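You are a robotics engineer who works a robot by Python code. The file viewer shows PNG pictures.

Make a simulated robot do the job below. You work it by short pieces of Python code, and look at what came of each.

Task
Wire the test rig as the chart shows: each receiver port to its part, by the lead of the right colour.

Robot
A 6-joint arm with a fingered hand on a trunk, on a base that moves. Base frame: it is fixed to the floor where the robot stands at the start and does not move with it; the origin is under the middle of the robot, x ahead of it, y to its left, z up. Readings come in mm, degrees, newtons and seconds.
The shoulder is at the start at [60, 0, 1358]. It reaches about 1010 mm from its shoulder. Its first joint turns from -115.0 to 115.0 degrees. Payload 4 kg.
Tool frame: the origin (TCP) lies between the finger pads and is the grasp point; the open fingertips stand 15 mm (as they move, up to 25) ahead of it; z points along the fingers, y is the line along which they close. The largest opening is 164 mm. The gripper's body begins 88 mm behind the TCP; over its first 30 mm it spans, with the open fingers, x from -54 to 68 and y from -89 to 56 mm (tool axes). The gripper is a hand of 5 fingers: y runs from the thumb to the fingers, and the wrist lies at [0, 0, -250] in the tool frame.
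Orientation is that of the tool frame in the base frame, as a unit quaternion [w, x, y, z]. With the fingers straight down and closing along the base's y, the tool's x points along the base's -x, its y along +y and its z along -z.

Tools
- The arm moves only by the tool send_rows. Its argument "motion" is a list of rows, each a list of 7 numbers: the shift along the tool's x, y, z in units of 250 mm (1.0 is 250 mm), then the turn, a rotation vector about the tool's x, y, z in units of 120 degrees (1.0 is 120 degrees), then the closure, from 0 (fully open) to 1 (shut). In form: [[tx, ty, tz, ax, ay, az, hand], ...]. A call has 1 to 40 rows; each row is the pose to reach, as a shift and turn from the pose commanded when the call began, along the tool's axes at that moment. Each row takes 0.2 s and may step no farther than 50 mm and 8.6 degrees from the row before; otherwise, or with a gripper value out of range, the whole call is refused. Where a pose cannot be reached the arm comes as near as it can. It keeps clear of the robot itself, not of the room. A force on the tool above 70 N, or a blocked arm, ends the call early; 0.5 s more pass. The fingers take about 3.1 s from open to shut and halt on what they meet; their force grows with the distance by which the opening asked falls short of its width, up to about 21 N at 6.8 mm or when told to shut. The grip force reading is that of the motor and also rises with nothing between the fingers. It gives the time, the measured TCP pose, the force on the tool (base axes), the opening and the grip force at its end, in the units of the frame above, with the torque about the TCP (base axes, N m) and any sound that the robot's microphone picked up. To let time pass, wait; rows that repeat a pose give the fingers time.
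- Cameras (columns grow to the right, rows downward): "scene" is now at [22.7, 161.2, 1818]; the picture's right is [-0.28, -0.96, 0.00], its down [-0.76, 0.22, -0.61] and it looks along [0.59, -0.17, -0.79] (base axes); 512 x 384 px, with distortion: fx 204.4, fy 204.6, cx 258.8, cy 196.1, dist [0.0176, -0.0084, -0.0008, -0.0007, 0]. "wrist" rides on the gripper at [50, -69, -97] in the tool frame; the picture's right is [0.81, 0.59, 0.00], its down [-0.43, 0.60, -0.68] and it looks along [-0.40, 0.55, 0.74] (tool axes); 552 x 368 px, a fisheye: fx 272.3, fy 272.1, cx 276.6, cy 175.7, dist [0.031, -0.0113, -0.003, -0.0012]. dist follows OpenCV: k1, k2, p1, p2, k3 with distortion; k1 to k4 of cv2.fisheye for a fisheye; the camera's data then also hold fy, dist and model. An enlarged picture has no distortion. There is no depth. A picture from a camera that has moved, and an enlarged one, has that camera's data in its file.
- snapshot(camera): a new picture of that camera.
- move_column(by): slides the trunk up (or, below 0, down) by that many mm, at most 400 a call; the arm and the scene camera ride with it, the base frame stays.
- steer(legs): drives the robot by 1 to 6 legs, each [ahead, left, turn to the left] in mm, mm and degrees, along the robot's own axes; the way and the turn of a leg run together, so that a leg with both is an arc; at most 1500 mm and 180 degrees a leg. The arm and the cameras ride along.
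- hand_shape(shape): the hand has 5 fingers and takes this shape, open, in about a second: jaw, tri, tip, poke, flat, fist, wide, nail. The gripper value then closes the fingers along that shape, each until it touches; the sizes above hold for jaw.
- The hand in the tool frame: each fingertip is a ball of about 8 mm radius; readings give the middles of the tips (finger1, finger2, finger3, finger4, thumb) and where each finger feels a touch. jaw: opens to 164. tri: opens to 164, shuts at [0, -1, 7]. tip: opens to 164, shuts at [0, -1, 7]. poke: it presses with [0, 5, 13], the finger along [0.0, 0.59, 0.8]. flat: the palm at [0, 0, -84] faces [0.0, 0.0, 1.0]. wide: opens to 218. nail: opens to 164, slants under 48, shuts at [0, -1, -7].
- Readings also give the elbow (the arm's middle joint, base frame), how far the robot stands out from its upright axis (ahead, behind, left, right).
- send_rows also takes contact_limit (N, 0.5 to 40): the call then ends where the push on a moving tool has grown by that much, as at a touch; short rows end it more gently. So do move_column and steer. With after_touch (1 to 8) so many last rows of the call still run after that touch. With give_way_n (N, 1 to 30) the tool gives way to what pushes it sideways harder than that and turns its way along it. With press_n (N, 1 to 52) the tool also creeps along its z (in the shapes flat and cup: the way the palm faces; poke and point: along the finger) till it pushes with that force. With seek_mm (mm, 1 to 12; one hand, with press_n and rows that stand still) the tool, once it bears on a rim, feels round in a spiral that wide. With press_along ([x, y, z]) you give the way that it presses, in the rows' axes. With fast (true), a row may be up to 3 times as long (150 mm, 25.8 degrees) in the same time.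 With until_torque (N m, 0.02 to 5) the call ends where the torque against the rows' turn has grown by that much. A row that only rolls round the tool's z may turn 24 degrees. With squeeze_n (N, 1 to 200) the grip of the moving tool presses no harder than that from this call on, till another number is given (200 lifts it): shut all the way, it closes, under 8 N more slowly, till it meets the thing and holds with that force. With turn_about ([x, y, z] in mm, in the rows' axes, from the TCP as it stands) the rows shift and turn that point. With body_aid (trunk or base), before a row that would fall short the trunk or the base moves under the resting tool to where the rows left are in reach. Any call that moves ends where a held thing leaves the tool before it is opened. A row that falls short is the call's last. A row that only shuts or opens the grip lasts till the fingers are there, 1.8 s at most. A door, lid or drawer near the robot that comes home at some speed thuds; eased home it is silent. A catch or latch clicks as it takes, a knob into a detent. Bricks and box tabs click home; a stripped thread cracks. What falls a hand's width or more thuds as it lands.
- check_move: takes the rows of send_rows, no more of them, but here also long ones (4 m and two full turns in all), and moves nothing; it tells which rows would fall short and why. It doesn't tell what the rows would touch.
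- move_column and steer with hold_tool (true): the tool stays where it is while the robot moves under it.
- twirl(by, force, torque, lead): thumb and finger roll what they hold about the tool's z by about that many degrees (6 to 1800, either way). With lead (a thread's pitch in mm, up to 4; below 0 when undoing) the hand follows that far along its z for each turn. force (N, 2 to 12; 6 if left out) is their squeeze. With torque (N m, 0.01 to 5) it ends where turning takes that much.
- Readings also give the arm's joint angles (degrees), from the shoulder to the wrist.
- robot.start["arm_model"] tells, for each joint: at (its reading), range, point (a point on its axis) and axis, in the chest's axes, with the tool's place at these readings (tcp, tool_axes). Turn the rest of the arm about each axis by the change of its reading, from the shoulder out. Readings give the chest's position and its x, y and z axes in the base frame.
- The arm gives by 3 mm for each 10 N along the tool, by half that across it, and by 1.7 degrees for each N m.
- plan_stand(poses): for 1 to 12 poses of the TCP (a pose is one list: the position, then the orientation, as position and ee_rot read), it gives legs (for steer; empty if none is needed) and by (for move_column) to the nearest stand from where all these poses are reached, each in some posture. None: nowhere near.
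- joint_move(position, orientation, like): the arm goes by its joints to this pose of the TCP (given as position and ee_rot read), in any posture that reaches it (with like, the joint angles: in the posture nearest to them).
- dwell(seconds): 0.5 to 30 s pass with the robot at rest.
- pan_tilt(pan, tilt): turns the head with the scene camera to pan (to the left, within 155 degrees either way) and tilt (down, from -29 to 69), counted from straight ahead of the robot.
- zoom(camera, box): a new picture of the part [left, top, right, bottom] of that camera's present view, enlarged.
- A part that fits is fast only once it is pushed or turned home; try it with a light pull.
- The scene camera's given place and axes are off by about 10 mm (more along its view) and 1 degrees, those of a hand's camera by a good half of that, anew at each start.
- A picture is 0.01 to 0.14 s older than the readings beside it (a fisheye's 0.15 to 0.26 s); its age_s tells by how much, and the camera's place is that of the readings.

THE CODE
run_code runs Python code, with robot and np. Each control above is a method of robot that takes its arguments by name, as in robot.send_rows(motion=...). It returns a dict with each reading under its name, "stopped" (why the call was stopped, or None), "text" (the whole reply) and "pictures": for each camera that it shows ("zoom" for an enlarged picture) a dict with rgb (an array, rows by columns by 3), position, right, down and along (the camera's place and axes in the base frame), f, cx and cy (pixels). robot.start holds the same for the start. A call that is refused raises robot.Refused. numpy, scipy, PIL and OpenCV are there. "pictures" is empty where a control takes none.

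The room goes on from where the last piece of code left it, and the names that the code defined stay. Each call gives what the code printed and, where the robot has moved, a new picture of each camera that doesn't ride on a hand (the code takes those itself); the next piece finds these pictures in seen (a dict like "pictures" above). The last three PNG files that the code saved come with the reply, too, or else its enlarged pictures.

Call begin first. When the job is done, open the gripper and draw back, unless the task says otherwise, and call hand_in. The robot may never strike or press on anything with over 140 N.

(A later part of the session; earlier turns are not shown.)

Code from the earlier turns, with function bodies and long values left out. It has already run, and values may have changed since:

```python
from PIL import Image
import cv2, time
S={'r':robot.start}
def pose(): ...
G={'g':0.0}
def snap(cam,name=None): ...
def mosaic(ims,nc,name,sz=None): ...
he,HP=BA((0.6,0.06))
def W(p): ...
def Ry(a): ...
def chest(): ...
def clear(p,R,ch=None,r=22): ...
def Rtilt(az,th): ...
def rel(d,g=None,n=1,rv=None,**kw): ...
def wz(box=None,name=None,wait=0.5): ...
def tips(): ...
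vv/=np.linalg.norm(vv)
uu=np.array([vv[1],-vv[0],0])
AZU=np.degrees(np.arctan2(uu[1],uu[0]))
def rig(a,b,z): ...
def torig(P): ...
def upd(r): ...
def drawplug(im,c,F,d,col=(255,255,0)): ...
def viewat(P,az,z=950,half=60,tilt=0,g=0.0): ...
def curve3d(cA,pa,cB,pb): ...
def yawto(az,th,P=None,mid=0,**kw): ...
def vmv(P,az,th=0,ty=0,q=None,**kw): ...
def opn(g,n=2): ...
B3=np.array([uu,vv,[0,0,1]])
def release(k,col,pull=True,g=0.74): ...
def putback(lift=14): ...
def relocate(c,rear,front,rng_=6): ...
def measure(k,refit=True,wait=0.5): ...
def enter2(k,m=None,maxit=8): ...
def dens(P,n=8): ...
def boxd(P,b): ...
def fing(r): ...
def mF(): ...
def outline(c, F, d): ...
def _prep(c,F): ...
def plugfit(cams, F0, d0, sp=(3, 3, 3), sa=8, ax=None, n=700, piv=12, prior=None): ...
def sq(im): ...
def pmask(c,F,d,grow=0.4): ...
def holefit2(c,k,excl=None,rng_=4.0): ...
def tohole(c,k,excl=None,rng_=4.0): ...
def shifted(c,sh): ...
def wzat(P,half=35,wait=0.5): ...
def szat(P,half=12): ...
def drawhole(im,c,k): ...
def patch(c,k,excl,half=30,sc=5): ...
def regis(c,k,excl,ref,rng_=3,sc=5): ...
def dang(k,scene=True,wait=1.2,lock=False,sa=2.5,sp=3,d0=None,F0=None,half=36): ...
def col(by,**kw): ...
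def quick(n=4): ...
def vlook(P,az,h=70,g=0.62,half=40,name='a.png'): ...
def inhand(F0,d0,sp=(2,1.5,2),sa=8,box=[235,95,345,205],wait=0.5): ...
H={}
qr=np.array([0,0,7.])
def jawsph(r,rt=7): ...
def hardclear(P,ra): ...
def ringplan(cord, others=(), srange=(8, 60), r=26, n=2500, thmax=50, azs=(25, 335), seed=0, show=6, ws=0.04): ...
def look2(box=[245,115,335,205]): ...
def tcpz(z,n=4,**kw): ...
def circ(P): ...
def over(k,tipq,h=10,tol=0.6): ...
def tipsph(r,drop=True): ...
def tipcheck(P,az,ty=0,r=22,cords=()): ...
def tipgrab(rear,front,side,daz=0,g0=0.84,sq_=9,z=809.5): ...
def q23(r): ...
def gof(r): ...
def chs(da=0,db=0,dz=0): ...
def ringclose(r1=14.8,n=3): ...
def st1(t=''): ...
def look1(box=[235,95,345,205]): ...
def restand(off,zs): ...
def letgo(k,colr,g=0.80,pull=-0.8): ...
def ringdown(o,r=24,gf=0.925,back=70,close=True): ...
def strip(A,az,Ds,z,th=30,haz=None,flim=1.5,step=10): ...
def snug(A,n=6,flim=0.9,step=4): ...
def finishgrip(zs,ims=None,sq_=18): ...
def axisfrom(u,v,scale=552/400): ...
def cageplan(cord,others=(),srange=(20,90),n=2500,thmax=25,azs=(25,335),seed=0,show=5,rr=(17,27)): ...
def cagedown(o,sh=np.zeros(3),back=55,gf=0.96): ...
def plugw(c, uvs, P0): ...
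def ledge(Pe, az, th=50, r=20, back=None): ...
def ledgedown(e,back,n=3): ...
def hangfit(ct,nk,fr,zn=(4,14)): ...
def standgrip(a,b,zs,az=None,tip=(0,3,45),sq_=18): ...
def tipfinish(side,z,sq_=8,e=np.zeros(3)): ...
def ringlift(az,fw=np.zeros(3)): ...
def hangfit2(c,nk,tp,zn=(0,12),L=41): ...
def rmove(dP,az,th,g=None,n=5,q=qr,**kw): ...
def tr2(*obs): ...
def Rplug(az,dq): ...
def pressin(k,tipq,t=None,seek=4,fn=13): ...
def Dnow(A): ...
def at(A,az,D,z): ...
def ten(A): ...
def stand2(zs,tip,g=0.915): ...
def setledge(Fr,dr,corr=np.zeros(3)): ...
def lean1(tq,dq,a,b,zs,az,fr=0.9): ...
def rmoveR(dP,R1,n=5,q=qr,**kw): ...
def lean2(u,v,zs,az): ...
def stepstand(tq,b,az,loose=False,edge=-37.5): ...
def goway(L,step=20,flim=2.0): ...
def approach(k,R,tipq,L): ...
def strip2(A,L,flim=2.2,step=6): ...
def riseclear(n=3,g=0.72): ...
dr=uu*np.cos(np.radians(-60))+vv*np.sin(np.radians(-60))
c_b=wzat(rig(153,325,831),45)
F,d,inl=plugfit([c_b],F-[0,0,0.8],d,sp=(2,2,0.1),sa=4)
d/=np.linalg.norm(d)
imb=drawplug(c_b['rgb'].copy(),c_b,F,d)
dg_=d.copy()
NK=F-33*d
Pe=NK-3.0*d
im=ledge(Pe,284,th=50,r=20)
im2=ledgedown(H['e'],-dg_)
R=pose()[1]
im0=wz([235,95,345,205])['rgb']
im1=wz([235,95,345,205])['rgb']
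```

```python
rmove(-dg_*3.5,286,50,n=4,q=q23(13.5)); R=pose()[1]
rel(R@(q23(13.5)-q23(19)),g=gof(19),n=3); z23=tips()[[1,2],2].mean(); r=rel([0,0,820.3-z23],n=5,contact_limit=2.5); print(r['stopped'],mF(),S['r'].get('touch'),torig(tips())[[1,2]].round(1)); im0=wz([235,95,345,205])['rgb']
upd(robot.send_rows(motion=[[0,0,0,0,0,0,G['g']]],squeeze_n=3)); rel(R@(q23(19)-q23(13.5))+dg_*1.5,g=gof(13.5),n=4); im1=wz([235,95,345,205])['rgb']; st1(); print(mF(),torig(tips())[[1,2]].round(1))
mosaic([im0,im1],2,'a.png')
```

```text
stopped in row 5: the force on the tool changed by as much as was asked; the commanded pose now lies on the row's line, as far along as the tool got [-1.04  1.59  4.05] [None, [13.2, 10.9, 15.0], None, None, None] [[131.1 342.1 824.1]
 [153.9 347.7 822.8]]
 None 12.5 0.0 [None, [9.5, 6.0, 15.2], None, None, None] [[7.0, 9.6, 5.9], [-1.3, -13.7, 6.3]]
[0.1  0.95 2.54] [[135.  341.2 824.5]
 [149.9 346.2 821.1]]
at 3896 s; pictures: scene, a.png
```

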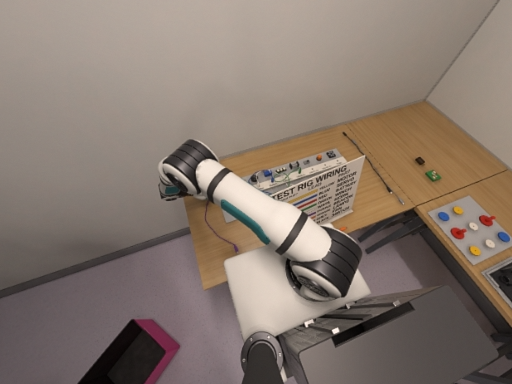

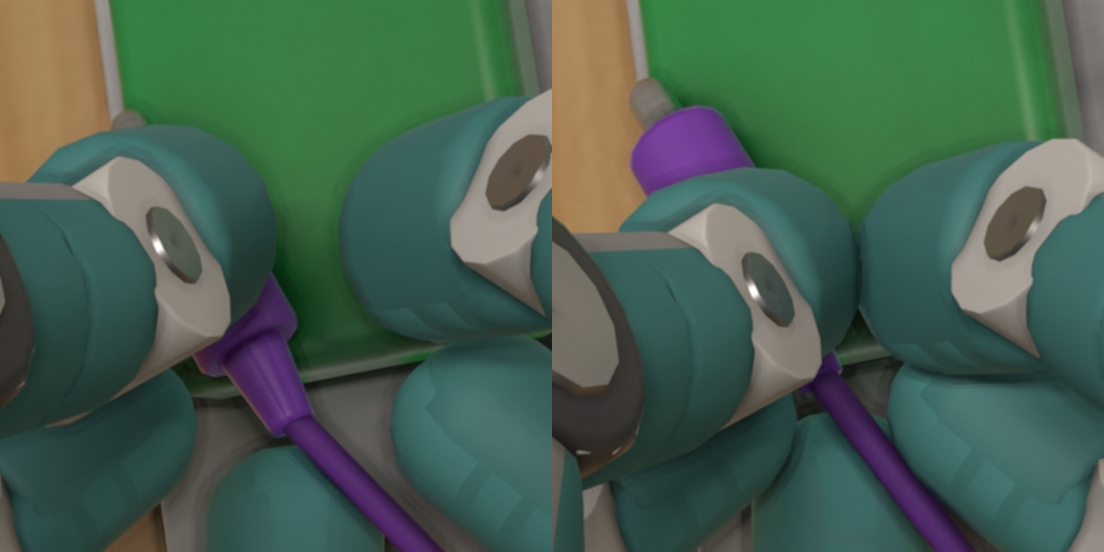

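```python
def liftup(az):
    ims=[]; zt=pose()[0][2]+14
    for tr in range(3):
        if not tcpz(zt,5)['stopped']: break
    st1('lifted'); ims.append(wz([235,95,345,205])['rgb']); zt+=26
    for tr in range(3):
        if not tcpz(zt,6)['stopped']: break
    ims.append(wz([235,95,345,205])['rgb']); return ims
rel(-dg_*1.0+[0,0,2],n=2); ims=liftup(290); mosaic(ims,2,'a.png')
```

```text
lifted None 12.6 0.0 None [[8.4, 11.9, 7.2], [-1.3, -13.7, 6.3]]
at 3901 s; pictures: scene, a.png
```

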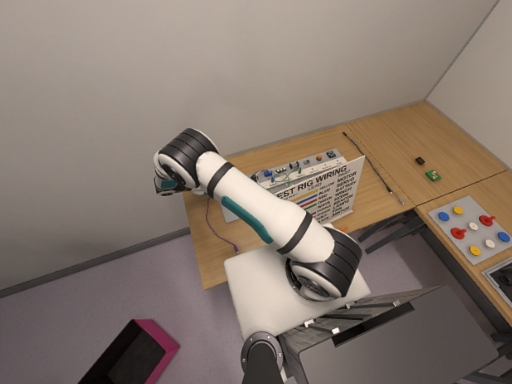

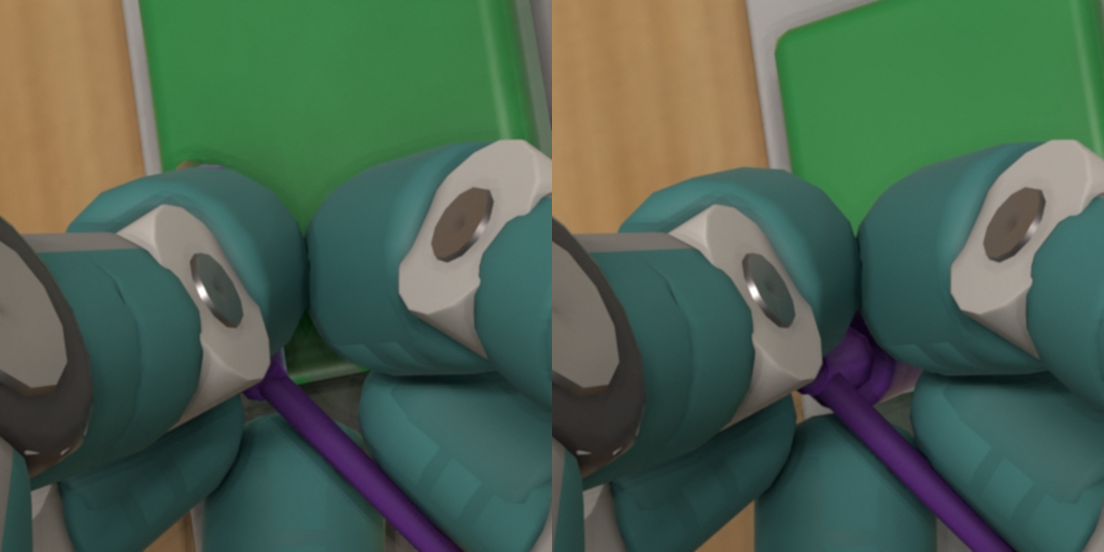

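```python
ims=[]; P=pose()[0]+pose()[1]@qr; print(torig(P))
for k,(th,az) in enumerate([(33,294),(16,298),(0,300)]):
    vmv(P+dg_*3*(k+1)+[0,0,1.5*(k+1)],az,th,0,qr,astep=4); c=wz([235,95,345,205]); ims.append(c['rgb'])
mosaic(ims,3,'a.png',(460,460)); s_=szat(pose()[0]+[0,0,-25],12); print(torig(pose()[0]))
```

```text
[144.24 337.38 873.51]
[146.77 329.11 884.9 ]
at 3907 s; pictures: scene, a.png, b.png
```

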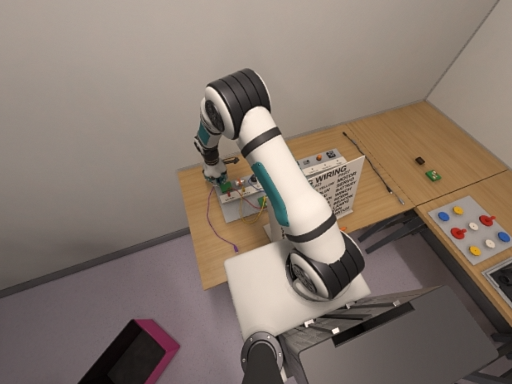

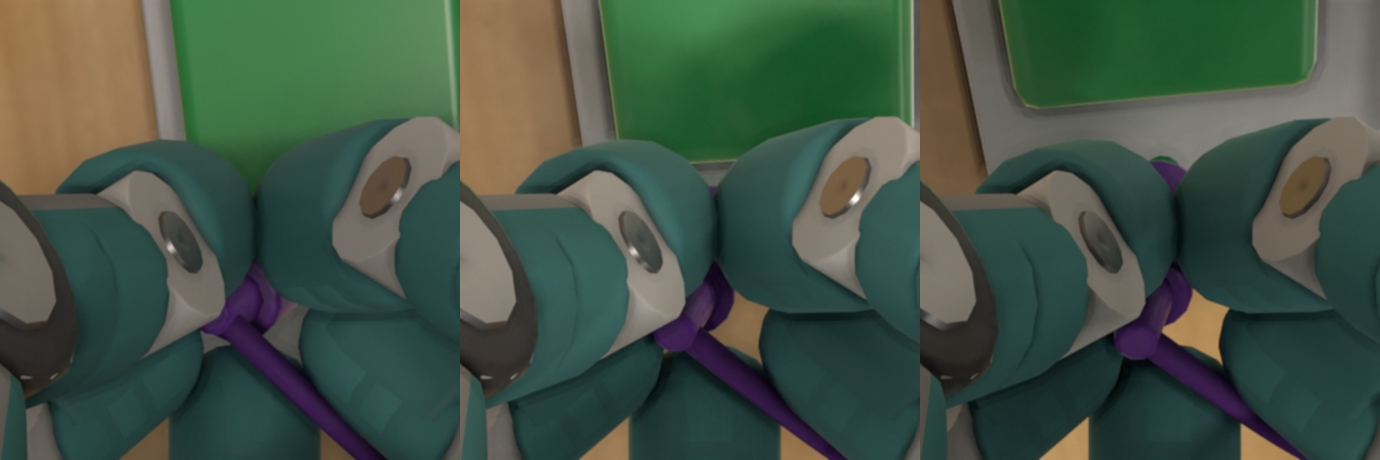

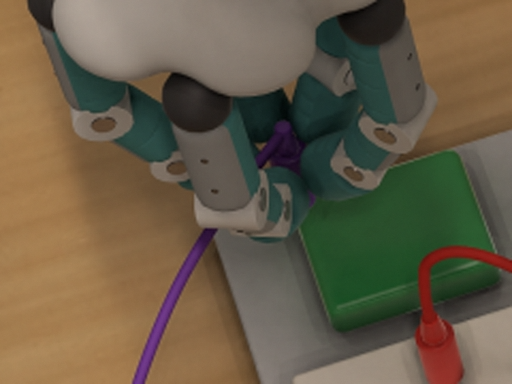

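```python
o_=hangfit2(c,(256,412),(293,205),zn=(-4,2),L=39.5); tq=o_[1][1]+[0,0,2.5]; print(tq)
vmv(rig(150,314,877),300,0,0,qr,step=5); stand2(825,tq,g=0.922)
```

```text
neck [-1.4 -6.3 -4. ] tip [ 1.6 -1.5 35.1] d [0.08 0.12 0.99] | world tip [147.3 327.9 850.6] dir [-0.12  0.06 -0.99]
neck [-2.4 -4.8 -2. ] tip [ 0.9 -0.4 37.1] d [0.08 0.11 0.99] | world tip [147.3 329.2 848.6] dir [-0.12  0.05 -0.99]
neck [-3.4 -3.3  0. ] tip [ 0.3  0.7 39.1] d [0.09 0.1  0.99] | world tip [147.3 330.5 846.5] dir [-0.13  0.04 -0.99]
neck [-4.4 -1.8  2. ] tip [-0.4  1.9 41.1] d [0.1  0.09 0.99] | world tip [147.4 331.9 844.5] dir [-0.13  0.03 -0.99]
[ 0.93 -0.4  39.61]
35.5 [-0.    0.11  0.11] None
False 32.7 [-0.26  0.19 -0.03] None
shut gap 4.3 ff 17.7 f2 [7.1 9.2 8.2] f3 [-6.9  9.5  6.6]
[[5.0, -1.8, 7.3], [4.0, 5.2, 8.1], [-5.3, 5.6, 8.7], [-6.3, -1.7, 7.1], [-0.1, -5.6, 5.7]] [-0.37  0.19  0.4 ]
held None 4.3 18.1 [[5.2, -1.6, 7.4], [3.9, 5.1, 7.7], [-5.0, 4.6, 7.4], [-5.5, -1.9, 6.8], [-0.1, -6.8, 6.4]] [[7.1, 9.2, 8.2], [-0.2, -11.4, 7.2]]
at 3920 s; pictures: scene, a.png
```

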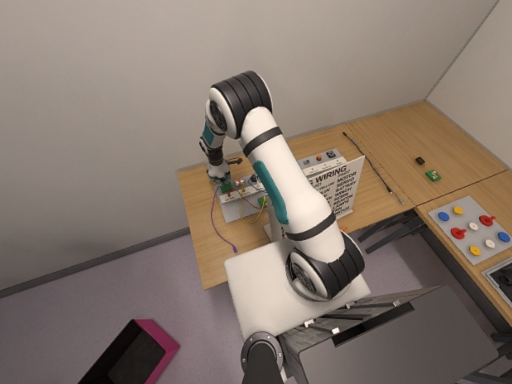

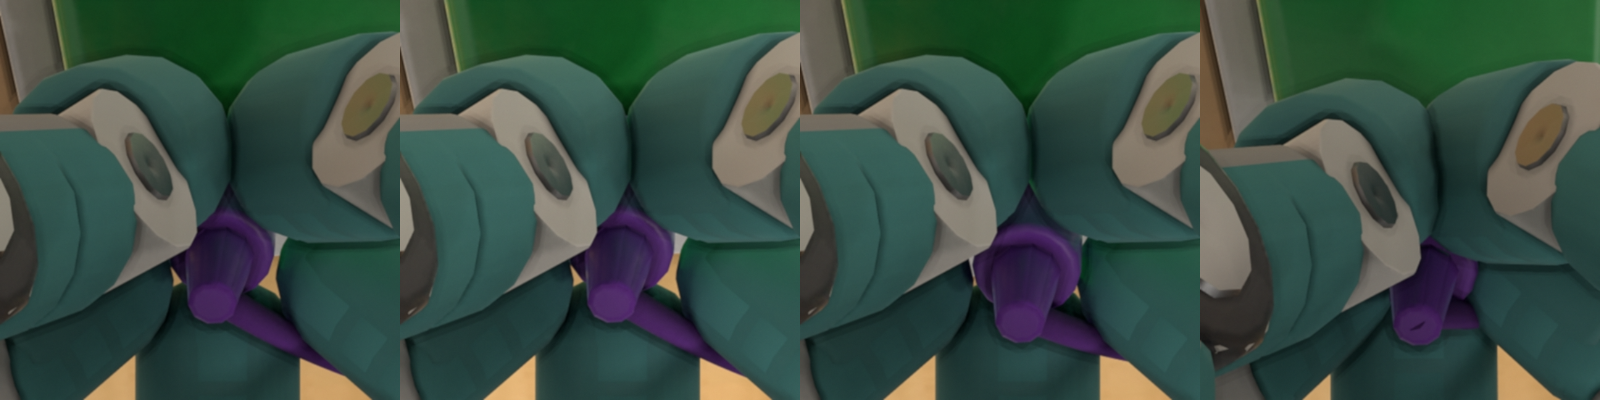

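```python
tipq,dq=axisfrom(218,326); S['heard']=None
goway([((140,340,950),300),((70,390,1080),290),((0,400,1170),270)])
col(100)
goway([((-30,390,1290),240),((110,300,1295),200)])
upd(robot.dwell(seconds=1.0)); s_=szat(rig(110,300,1000),90)
print(torig(chest()[0]))
```

```text
neck [ 0.  -2.3 -9.3] ring [0.  0.1 6.7] tip [-0.   2.8 32.7] tilt 8.5
(140, 340, 950) 300 [ 0.01  0.06 -0.26] 18.2 None None
(70, 390, 1080) 290 [-0.19  0.36 -0.1 ] 18.1 None None
(0, 400, 1170) 270 [-0.06 -0.19  0.16] 18.0 None None
(-30, 390, 1290) 240 [-0.2   0.04  0.12] 18.4 None None
(110, 300, 1295) 200 [-0.08  0.18 -0.03] 17.7 None None
[-453.3   177.18 1348.6 ]
at 3936 s; pictures: scene, b.png
```

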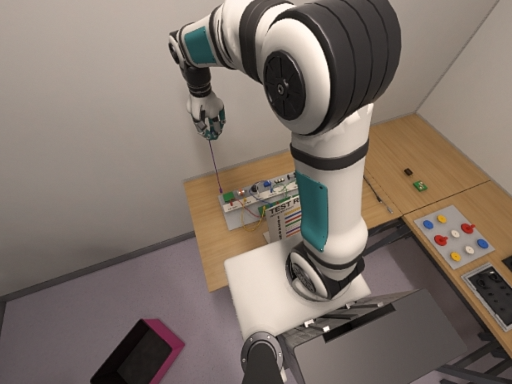

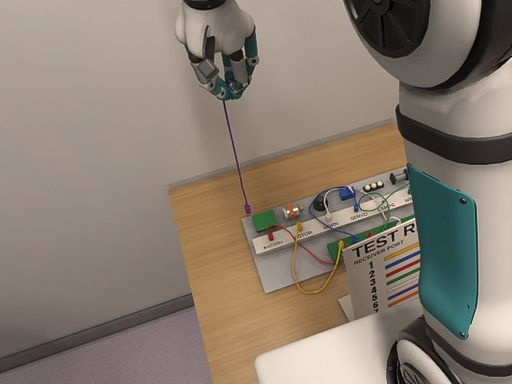

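```python
col(100); r=upd(robot.steer(legs=[[0,-170,0]])); print(r['stopped'],torig(chest()[0]),torig(pose()[0]))
goway([((110,-100,1390),160),((40,-365,1330),110),((12,-372,1290),92)])
col(-100); print(torig(pose()[0])); s_=szat(rig(10,-370,900),60)
```

```text
None [-455.14   10.94 1448.  ] [ 107.08  133.95 1403.5 ]
(110, -100, 1390) 160 [-0.33 -0.03 -0.45] 17.9 None None
(40, -365, 1330) 110 [-0.05 -0.01  0.1 ] 18.4 None None
(12, -372, 1290) 92 [ 0.36 -0.09 -0.47] 17.9 None None
[  13.89 -370.14 1197.4 ]
at 3955 s; pictures: scene, b.png
```

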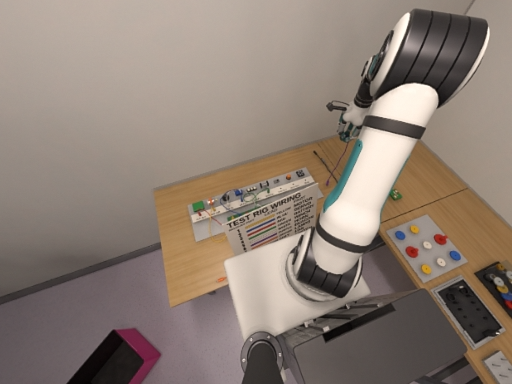

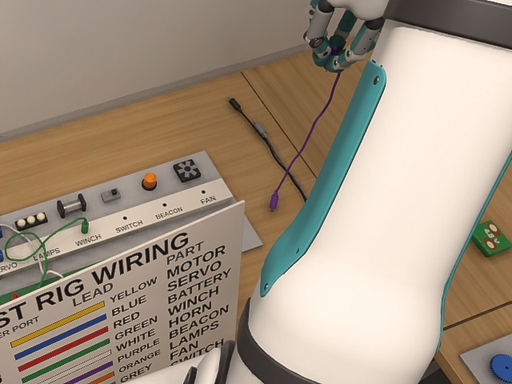

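```python
goway([((14,-300,1150),92),((12,-190,1070),92),((10,-70,960),92)],step=16)
c=W(snap('wrist')); c1=wzat(HP['6']+[0,0,20],70); Image.fromarray(np.hstack([cv2.resize(c['rgb'],(828,552)),c1['rgb']])).save('a.png')
```

```text
(14, -300, 1150) 92 [-0.11 -0.05 -0.66] 18.4 None None
(12, -190, 1070) 92 [-0.3  -0.35 -0.23] 18.3 None None
(10, -70, 960) 92 [ 0.77  0.11 -0.28] 18.7 None None
at 3966 s; pictures: scene, a.png
```

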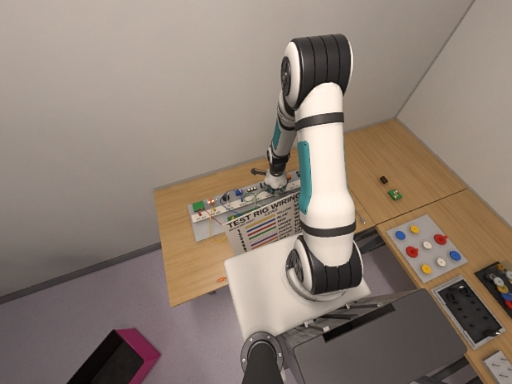

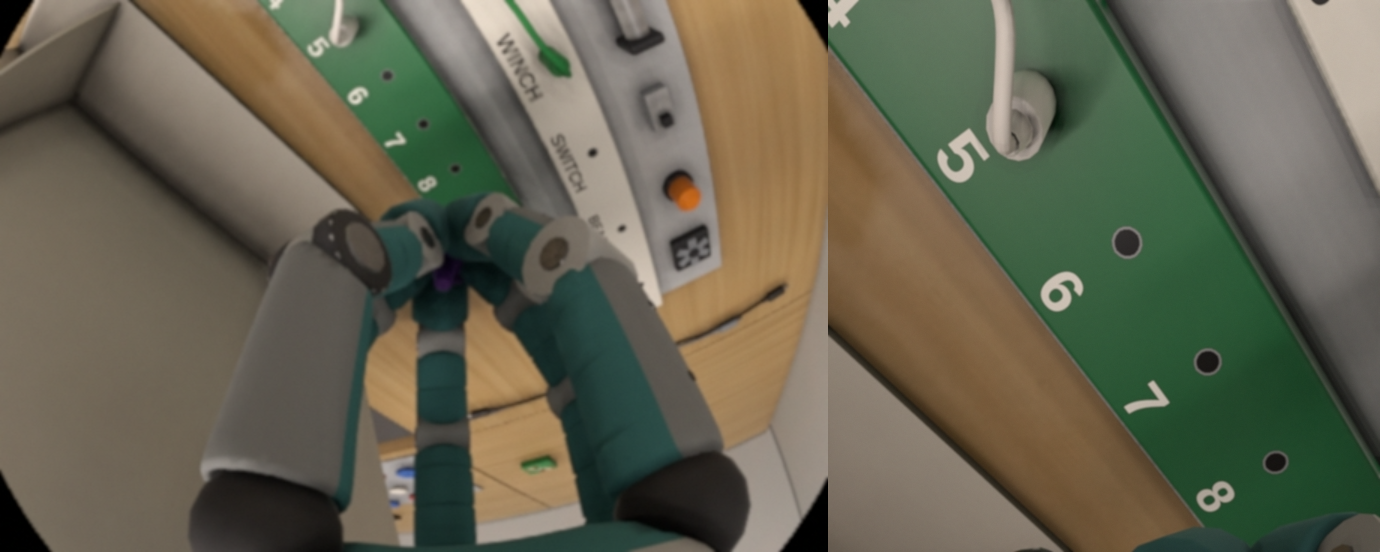

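```python
R6=Rplug(126,dq); print(clear(HP['6']-R6@tipq+[0,0,-9],R6,r=14))
t=approach('6',R6,tipq,[(2,-52,905),(0,-48,865),(0,-38,842)])
```

```text
{'q': array([ 10.,  60., 111.,  22.,  16.,  22.]), 'm': 36.3, 'chart': 77.0, 'wall': 285.0, 'table': 32.9}
(2, -52, 905) [ 0.11  0.06 -0.22] None
(0, -48, 865) [-0.22  0.15 -0.03] None
(0, -38, 842) [ 0.17 -0.05 -0.24] None
tip [-0.8  1.8 16.2] hole 55
tip [-0.1 -1.2 12.2] hole 70
tip [-0.1  0.4 11.4] hole 44
at 3975 s; pictures: scene, a.png
```

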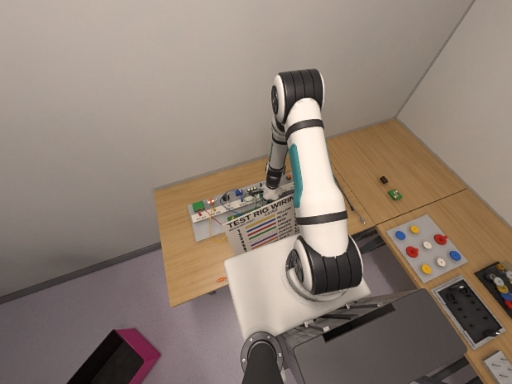

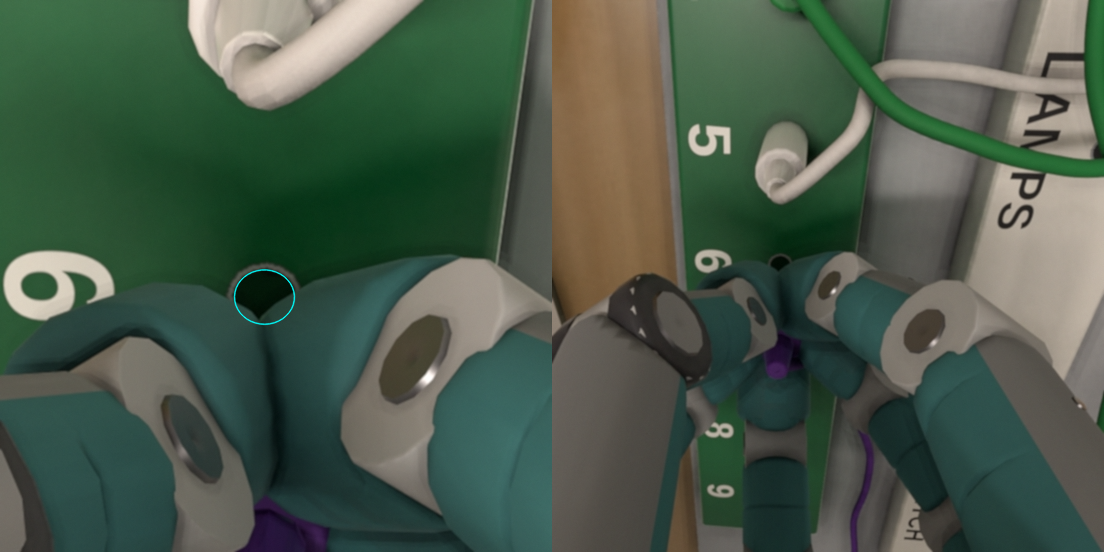

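```python
ok=pressin('6',tipq,t)
if ok: letgo('6','purple',g=0.82)
else: Image.fromarray(wz([225,95,355,225])['rgb']).save('a.png')
```

```text
touch at depth 2.3 [-0.59 -0.73  2.58]
   >> heard: snap
stopped in row 3: it sank and bears again, or is held from two sides; the commanded pose is now the measured one depth 8.4 [ 0.51  1.32 -6.1 ] [-1.05 -0.46  5.57] heard: snap 4.3 18.2
pull [-0.28  0.61 -0.83] tcp z 851.2 None
open [ 0.16  0.03 -0.04] None
None [-0.5   0.3  -0.13]
[0.03 0.28 0.02] None
at 3990 s; pictures: scene, a.png
```

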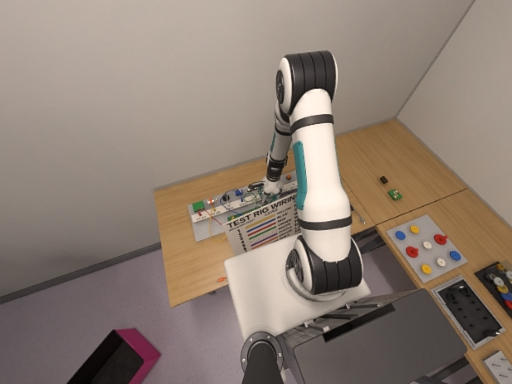

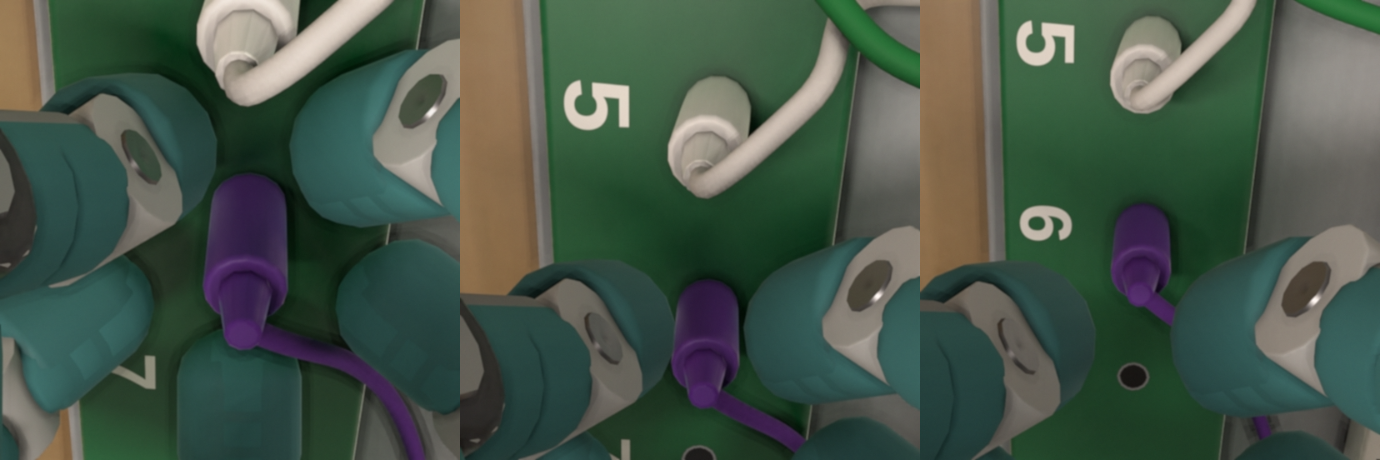

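```python
riseclear(2); vmv(rig(90,-120,1000),100,0,0,qr); opn(0.0)
cB=viewat(rig(30,-110,825),130,z=965,half=90)
cA=viewat(rig(30,-110,825),20,z=965,half=90)
cC=viewat(rig(30,-280,815),20,z=1050,half=130)
print(torig(cA['position']),torig(cB['position']))
mosaic([cA['rgb'],cB['rgb'],cC['rgb']],3,'a.png')
```

```text
clear [ 0.62 -0.47 -0.05]
[ 161.68 -141.72 1063.15] [  11.94   25.63 1062.65]
at 4008 s; pictures: scene, a.png
```

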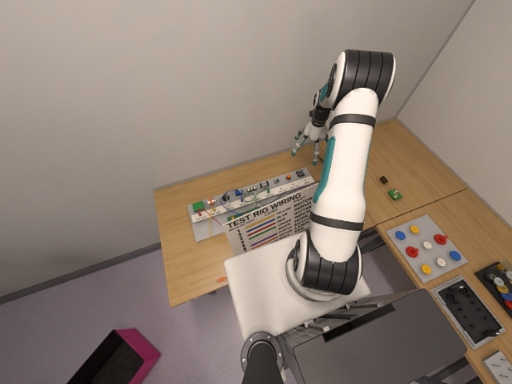

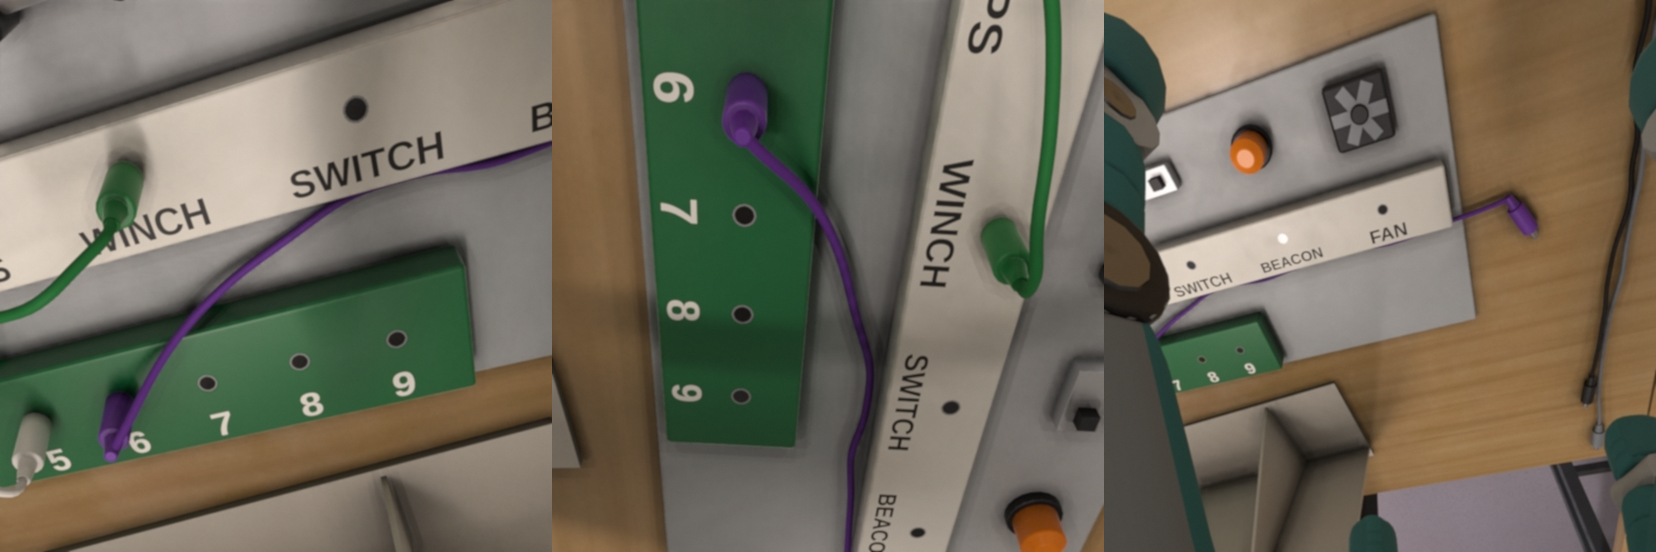

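```python
pa=[(112,452),(130,420),(148,388),(168,352),(190,322),(220,292),(255,264),(295,234),(335,206)]
pb=[(192,136),(215,157),(240,180),(262,203),(280,232),(292,262),(302,300),(312,340),(318,380),(312,420)]
cv=curve3d(cA,pa,cB,pb); print(cv.round(1))
pcord=np.vstack([[[52,-220,811]],cv[::-1,:3]]); sl=np.r_[0,np.cumsum(np.linalg.norm(np.diff(pcord,axis=0),axis=1))]; print(sl.round(0))
wcord=np.array([[0,0,859],[3,2,878],[12,14,890],[25,28,880],[50,35,850]],float)
res=ringplan(pcord,[wcord],srange=(sl[-1]-60,sl[-1]-10),r=20,n=2500,azs=(270,335),thmax=35,ws=0.0)
```

```text
[[  29.7  -59.7  895.2    0. ]
 [  29.9  -63.9  881.2    0. ]
 [  29.8  -68.2  865.5    0. ]
 [  15.1  -66.   822.     0. ]
 [  11.8  -72.5  797.4    0. ]
 [  36.8  -94.5  826.     0. ]
 [  41.8 -109.2  821.5    0. ]
 [  47.2 -125.4  817.8    0. ]
 [  51.7 -141.1  814.2    0. ]]
[  0.  79.  96. 113. 129. 173. 199. 245. 261. 276.]
score s az th ty | angle cord hard other | point | m chart
[[  8.  264.1 279.5   0.2  -0.1  16.1   8.3  21.2  40.4  29.9 -63.  884.2  32.8  91. ]
 [  8.  265.6 270.    0.4   0.   16.    8.6  23.1  38.5  29.8 -62.6 885.6  32.8  81. ]
 [  8.  264.7 329.4   0.4  -0.3  16.4   8.1  24.   37.   29.9 -62.8 884.8  12.4  89. ]
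 [  8.  264.4 280.1  -0.8   0.   17.2   8.1  21.7  41.   29.9 -62.9 884.5  33.2  92. ]
 [  8.  265.6 333.5   0.6  -0.7  16.8   8.3  24.2  37.7  29.8 -62.6 885.6   6.5  88. ]
 [  8.  265.6 333.5   1.    0.1  15.9   8.4  23.9  37.2  29.8 -62.6 885.6  11.   88. ]]
at 4008 s; pictures: none, as the robot has not moved
```

```python
cC=viewat(rig(20,-70,835),65,z=950,half=55); print(torig(cC['position'])); Image.fromarray(cC['rgb']).save('a.png')
```

```text
[ 122.06   -6.12 1045.46]
at 4011 s; pictures: scene, a.png
```

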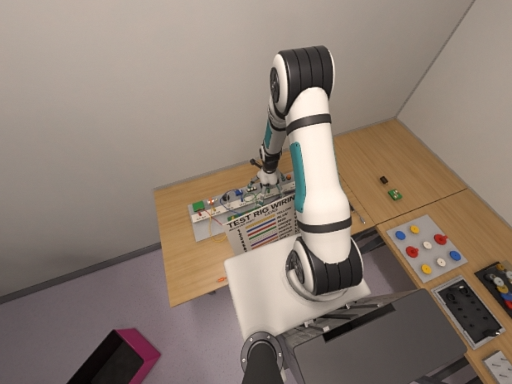

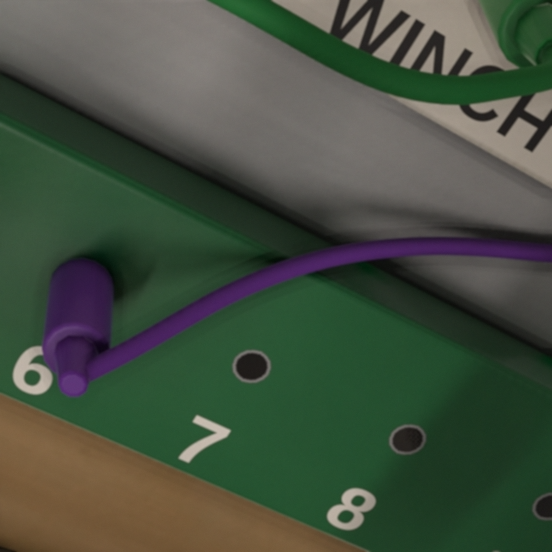

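```python
pc=[(88,372),(120,355),(160,334),(200,312),(245,288),(290,269),(340,256),(400,248),(470,248),(545,251)]
cv=curve3d(cC,pc,cB,pb); print(cv.round(1))
pcord=np.vstack([[[52,-220,811],[50,-150,811]],cv[::-1,:3],[[0,-38,858]]]); sl=np.r_[0,np.cumsum(np.linalg.norm(np.diff(pcord,axis=0),axis=1))]; print(sl.round(0))
res=ringplan(pcord,[wcord],srange=(sl[-1]-70,sl[-1]-15),r=20,n=2500,azs=(270,335),thmax=35,ws=0.0)
```

```text
[[   2.4  -42.5  857.7    0. ]
 [   5.8  -46.8  853.7    0. ]
 [  10.3  -52.2  848.8    0. ]
 [  14.8  -57.8  843.5    0. ]
 [  19.3  -64.7  835.9    0. ]
 [  24.4  -71.6  830.9    0. ]
 [  29.5  -79.8  826.8    0. ]
 [  34.6  -90.6  822.4    0. ]
 [  39.7 -104.   818.5    0. ]
 [  44.9 -119.3  814.7    0.1]]
[  0.  70. 101. 118. 133. 146. 156. 166. 177. 186. 195. 201. 207.]
score s az th ty | angle cord hard other | point | m chart
[[ -1.6 170.7 306.1   2.6  -3.   47.3   2.3   1.9  11.3  17.4 -61.8 839.1  23.2  55. ]
 [ -1.7 168.8 305.8   2.7  -3.4  48.6   1.7   2.1  11.8  18.2 -62.9 837.9   7.2  54. ]
 [ -1.9 170.1 307.6  -0.2   2.9  50.1   1.2   2.2  11.1  17.7 -62.2 838.7  36.9  83. ]
 [ -2.  167.8 308.8   5.6   2.   46.3   2.3   1.4   4.2  18.6 -63.6 837.1  33.7  68. ]
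 [ -2.1 168.1 308.4   4.1   0.6  47.5   2.    1.5   7.   18.5 -63.4 837.4  33.6  66. ]
 [ -2.1 170.5 307.8   1.2  -2.8  48.8   1.8   1.7  12.1  17.5 -61.9 839.   14.1  60. ]]
at 4011 s; pictures: none, as the robot has not moved
```

```python
o=[0,0,307.5,5.0,1.0,0,0,0,0,18.2,-62.9,838.0]; S['heard']=None
R=Rtilt(AZU+307.5,5)@Ry(1); print(clear(rig(*o[9:12])-R@qr,R,r=20))
opn(gof(20)); yawto(307.5,0,rig(70,-90,965))
ringdown(o,r=20,gf=0.95); im0=np.array(Image.open('a.png'))
for tr in range(2):
    if not rel(uu*5-vv*7+[0,0,14],n=5)['stopped']: break
c=wz([215,65,375,225]); st1(); print(mF())
Image.fromarray(np.hstack([im0,cv2.resize(c['rgb'],(460,460))])).save('a.png')
```

```text
{'q': array([  6.,  60., 114., -51.,   5., -84.]), 'm': 33.3, 'chart': 65.0, 'wall': 280.0, 'table': 28.4}
corr [-0.46 -1.2  -1.  ]
None None [0.55 0.08 0.36]
closed None 7.9 0.1 None [[8.0, 10.8, 6.9], [-0.5, -13.7, 7.1]]
 None 7.9 0.0 None [[6.8, 9.4, 7.0], [-0.5, -13.7, 7.1]]
[-1.32  1.92 -0.34]
at 4035 s; pictures: scene, a.png
```

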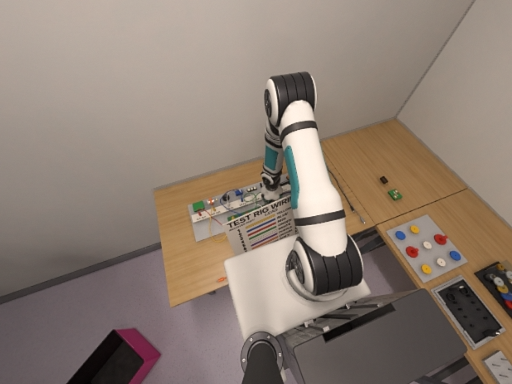

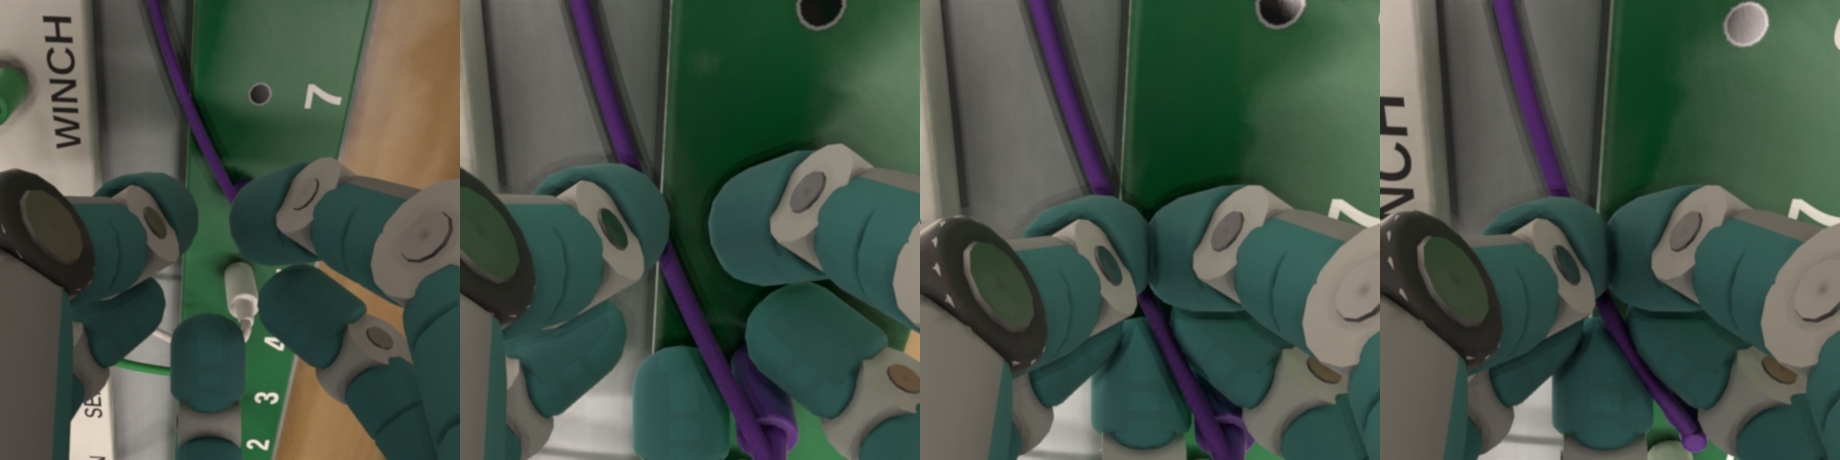

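```python
A=HP['6']+[0,0,33]
def strip3(A,L,flim=2.5,step=4):
    ims=[]
    for P,az,th in L:
        for tr in range(2):
            r=vmv(rig(*P),az,th,0,qr,step=step,astep=3)
            if not r['stopped']: break
        T=ten(A); f=mF(); print(P,round(Dnow(A)),'T',round(T,2),f,S['r']['finger_gap'],S['r'].get('touch'),S['heard']); ims.append(wz([205,50,385,230],wait=0)['rgb'])
        if np.linalg.norm(f)>flim or S['heard']: break
    mosaic(ims,min(4,len(ims)),'a.png',(400,400))
strip3(A,[((21,-67,842),307,14),((26,-76,842),305,23),((32,-92,842),300,32),((38,-120,843),293,42),((42,-160,844),285,50),((44,-210,844),280,53)])
```

```text
(21, -67, 842) 38 T 1.3 [-0.76  0.93  0.51] 7.6 None None
(26, -76, 842) 49 T 2.78 [-1.3   2.23  1.03] 7.6 None None
at 4039 s; pictures: scene, a.png
```

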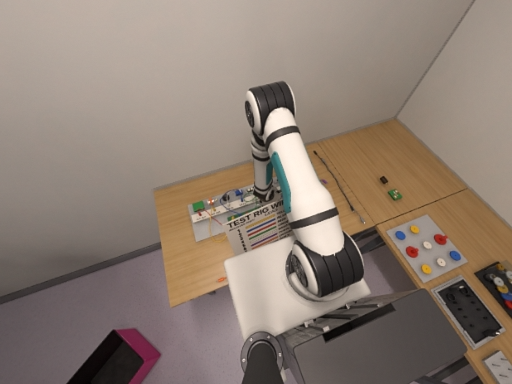

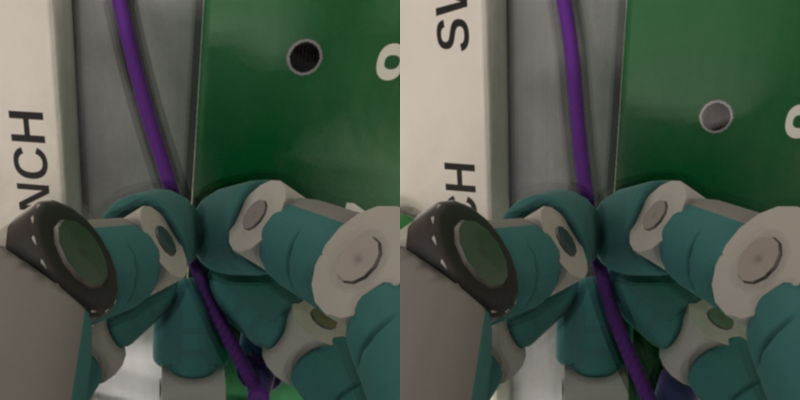

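```python
rel((A-pose()[0])*np.array([1,1,0])/25,n=2)
upd(robot.send_rows(motion=[[0,0,0,0,0,0,0.915]]*2,squeeze_n=3)); G['g']=0.915; im0=wz([225,85,365,225])['rgb']; print(mF())
vmv(rig(29,-80,841),302,38,0,qr,step=3,astep=3); im1=wz([225,85,365,225])['rgb']; print(mF(),S['r'].get('touch'))
upd(robot.send_rows(motion=[[0,0,0,0,0,0,0.945]]*2,squeeze_n=3)); G['g']=0.945; im2=wz([225,85,365,225])['rgb']; print(mF(),S['r']['finger_gap'])
mosaic([im0,im1,im2],3,'a.png',(460,460))
```

```text
[-0.01  0.28 -0.38]
[-0.17 -0.32  0.06] None
[-0.42  0.05 -0.16] 11.7
at 4045 s; pictures: scene, a.png
```

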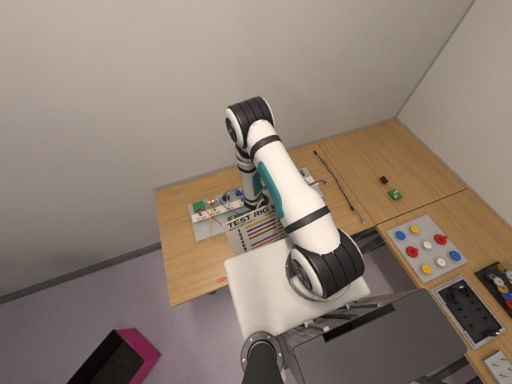

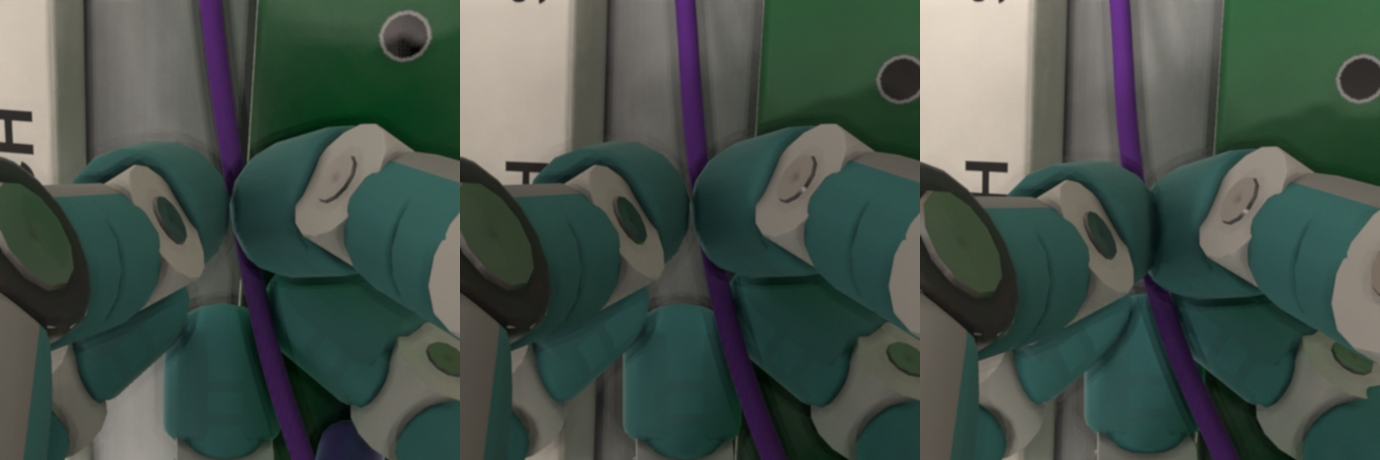

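```python
print(np.array(S['r']['fingertips']))
strip3(A,[((33,-95,842),298,43),((38,-120,843),293,48),((42,-160,844),285,53),((44,-210,844),280,55)])
```

```text
[[  9.9  -2.9   5.8]
 [  6.5   8.9   5.4]
 [ -6.8   8.6   4.8]
 [-10.1  -3.9   6.1]
 [  0.2 -11.6   5.1]]
(33, -95, 842) 68 T -0.29 [ 0.11 -0.17 -0.34] 11.7 None None
(38, -120, 843) 92 T 0.26 [0.07 0.29 0.17] 11.7 None None
(42, -160, 844) 130 T -0.43 [ 0.08 -0.42 -0.13] 11.7 None None
(44, -210, 844) 178 T -0.51 [-0.22 -0.57 -0.14] 11.7 None None
at 4055 s; pictures: scene, a.png
```

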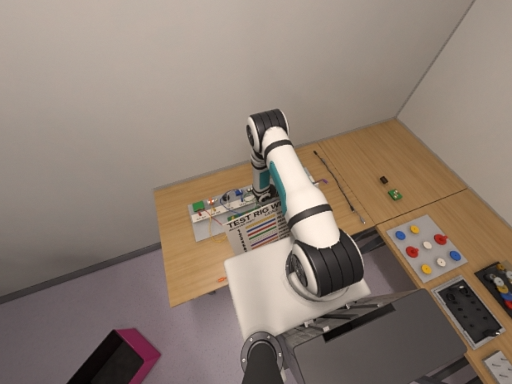

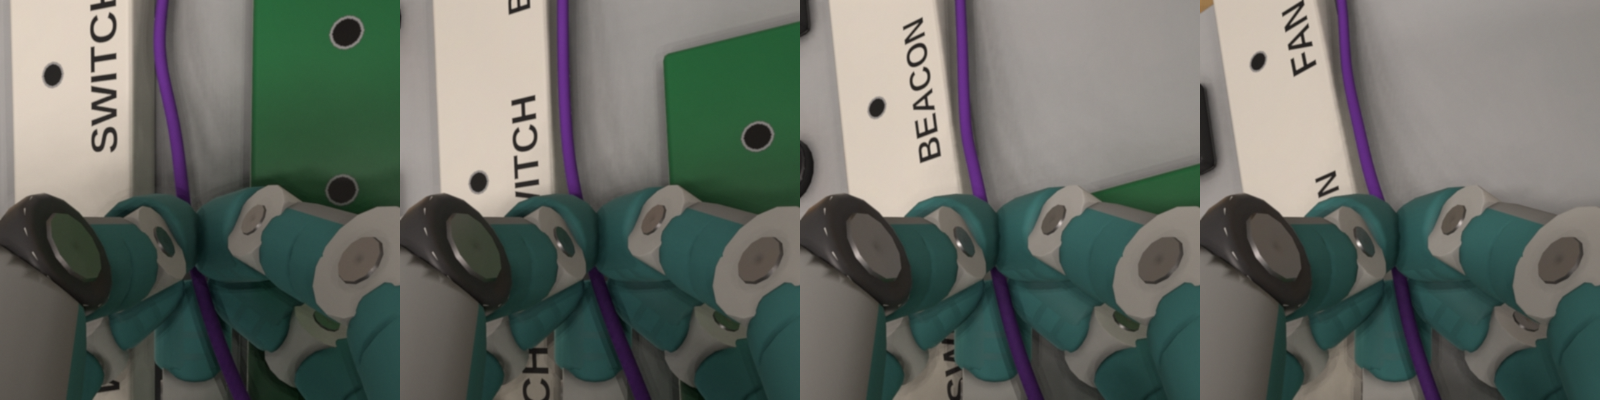

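```python
strip3(A,[((44,-270,844),277,55),((42,-320,843),276,55),((40,-355,842),276,55),((40,-378,838),276,55),((40,-392,836),276,55),((40,-402,836),276,55)],step=6)
```

```text
(44, -270, 844) 237 T -0.17 [ 0.12 -0.17  0.31] 11.6 None None
(42, -320, 843) 287 T -0.14 [-0.24 -0.18  0.  ] 11.6 None None
(40, -355, 842) 320 T 0.47 [-0.02  0.49 -0.22] 11.6 None None
(40, -378, 838) 341 T 0.67 [-2.01  0.35  1.73] 11.7 [None, None, [-25.2, 34.1, -15.8], None, None] None
at 4065 s; pictures: scene, a.png
```

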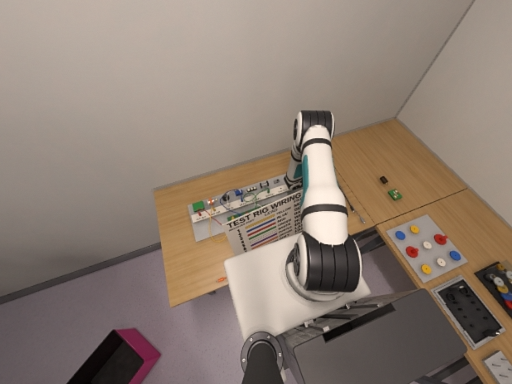

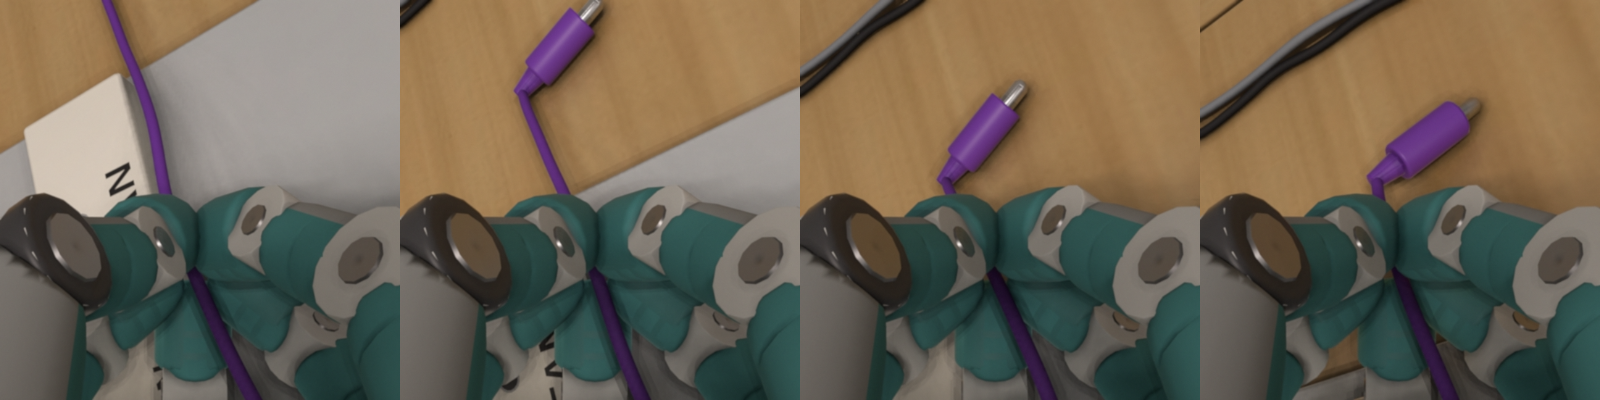

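```python
strip3(A,[((28,-380,842),273,55),((24,-392,839),273,55),((24,-402,838),273,55),((24,-409,838),273,55),((24,-415,838),273,55)],step=4,flim=1.6)
```

```text
(28, -380, 842) 344 T 0.16 [-0.17  0.14  0.17] 11.7 None None
(24, -392, 839) 354 T 0.39 [-0.27  0.4  -0.42] 11.7 None None
(24, -402, 838) 367 T -0.06 [ 0.04 -0.04 -0.28] 11.7 None None
(24, -409, 838) 374 T 0.23 [-0.1   0.22  0.14] 11.7 None None
(24, -415, 838) 378 T 0.22 [0.36 0.23 0.31] 11.7 None None
at 4073 s; pictures: scene, a.png
```

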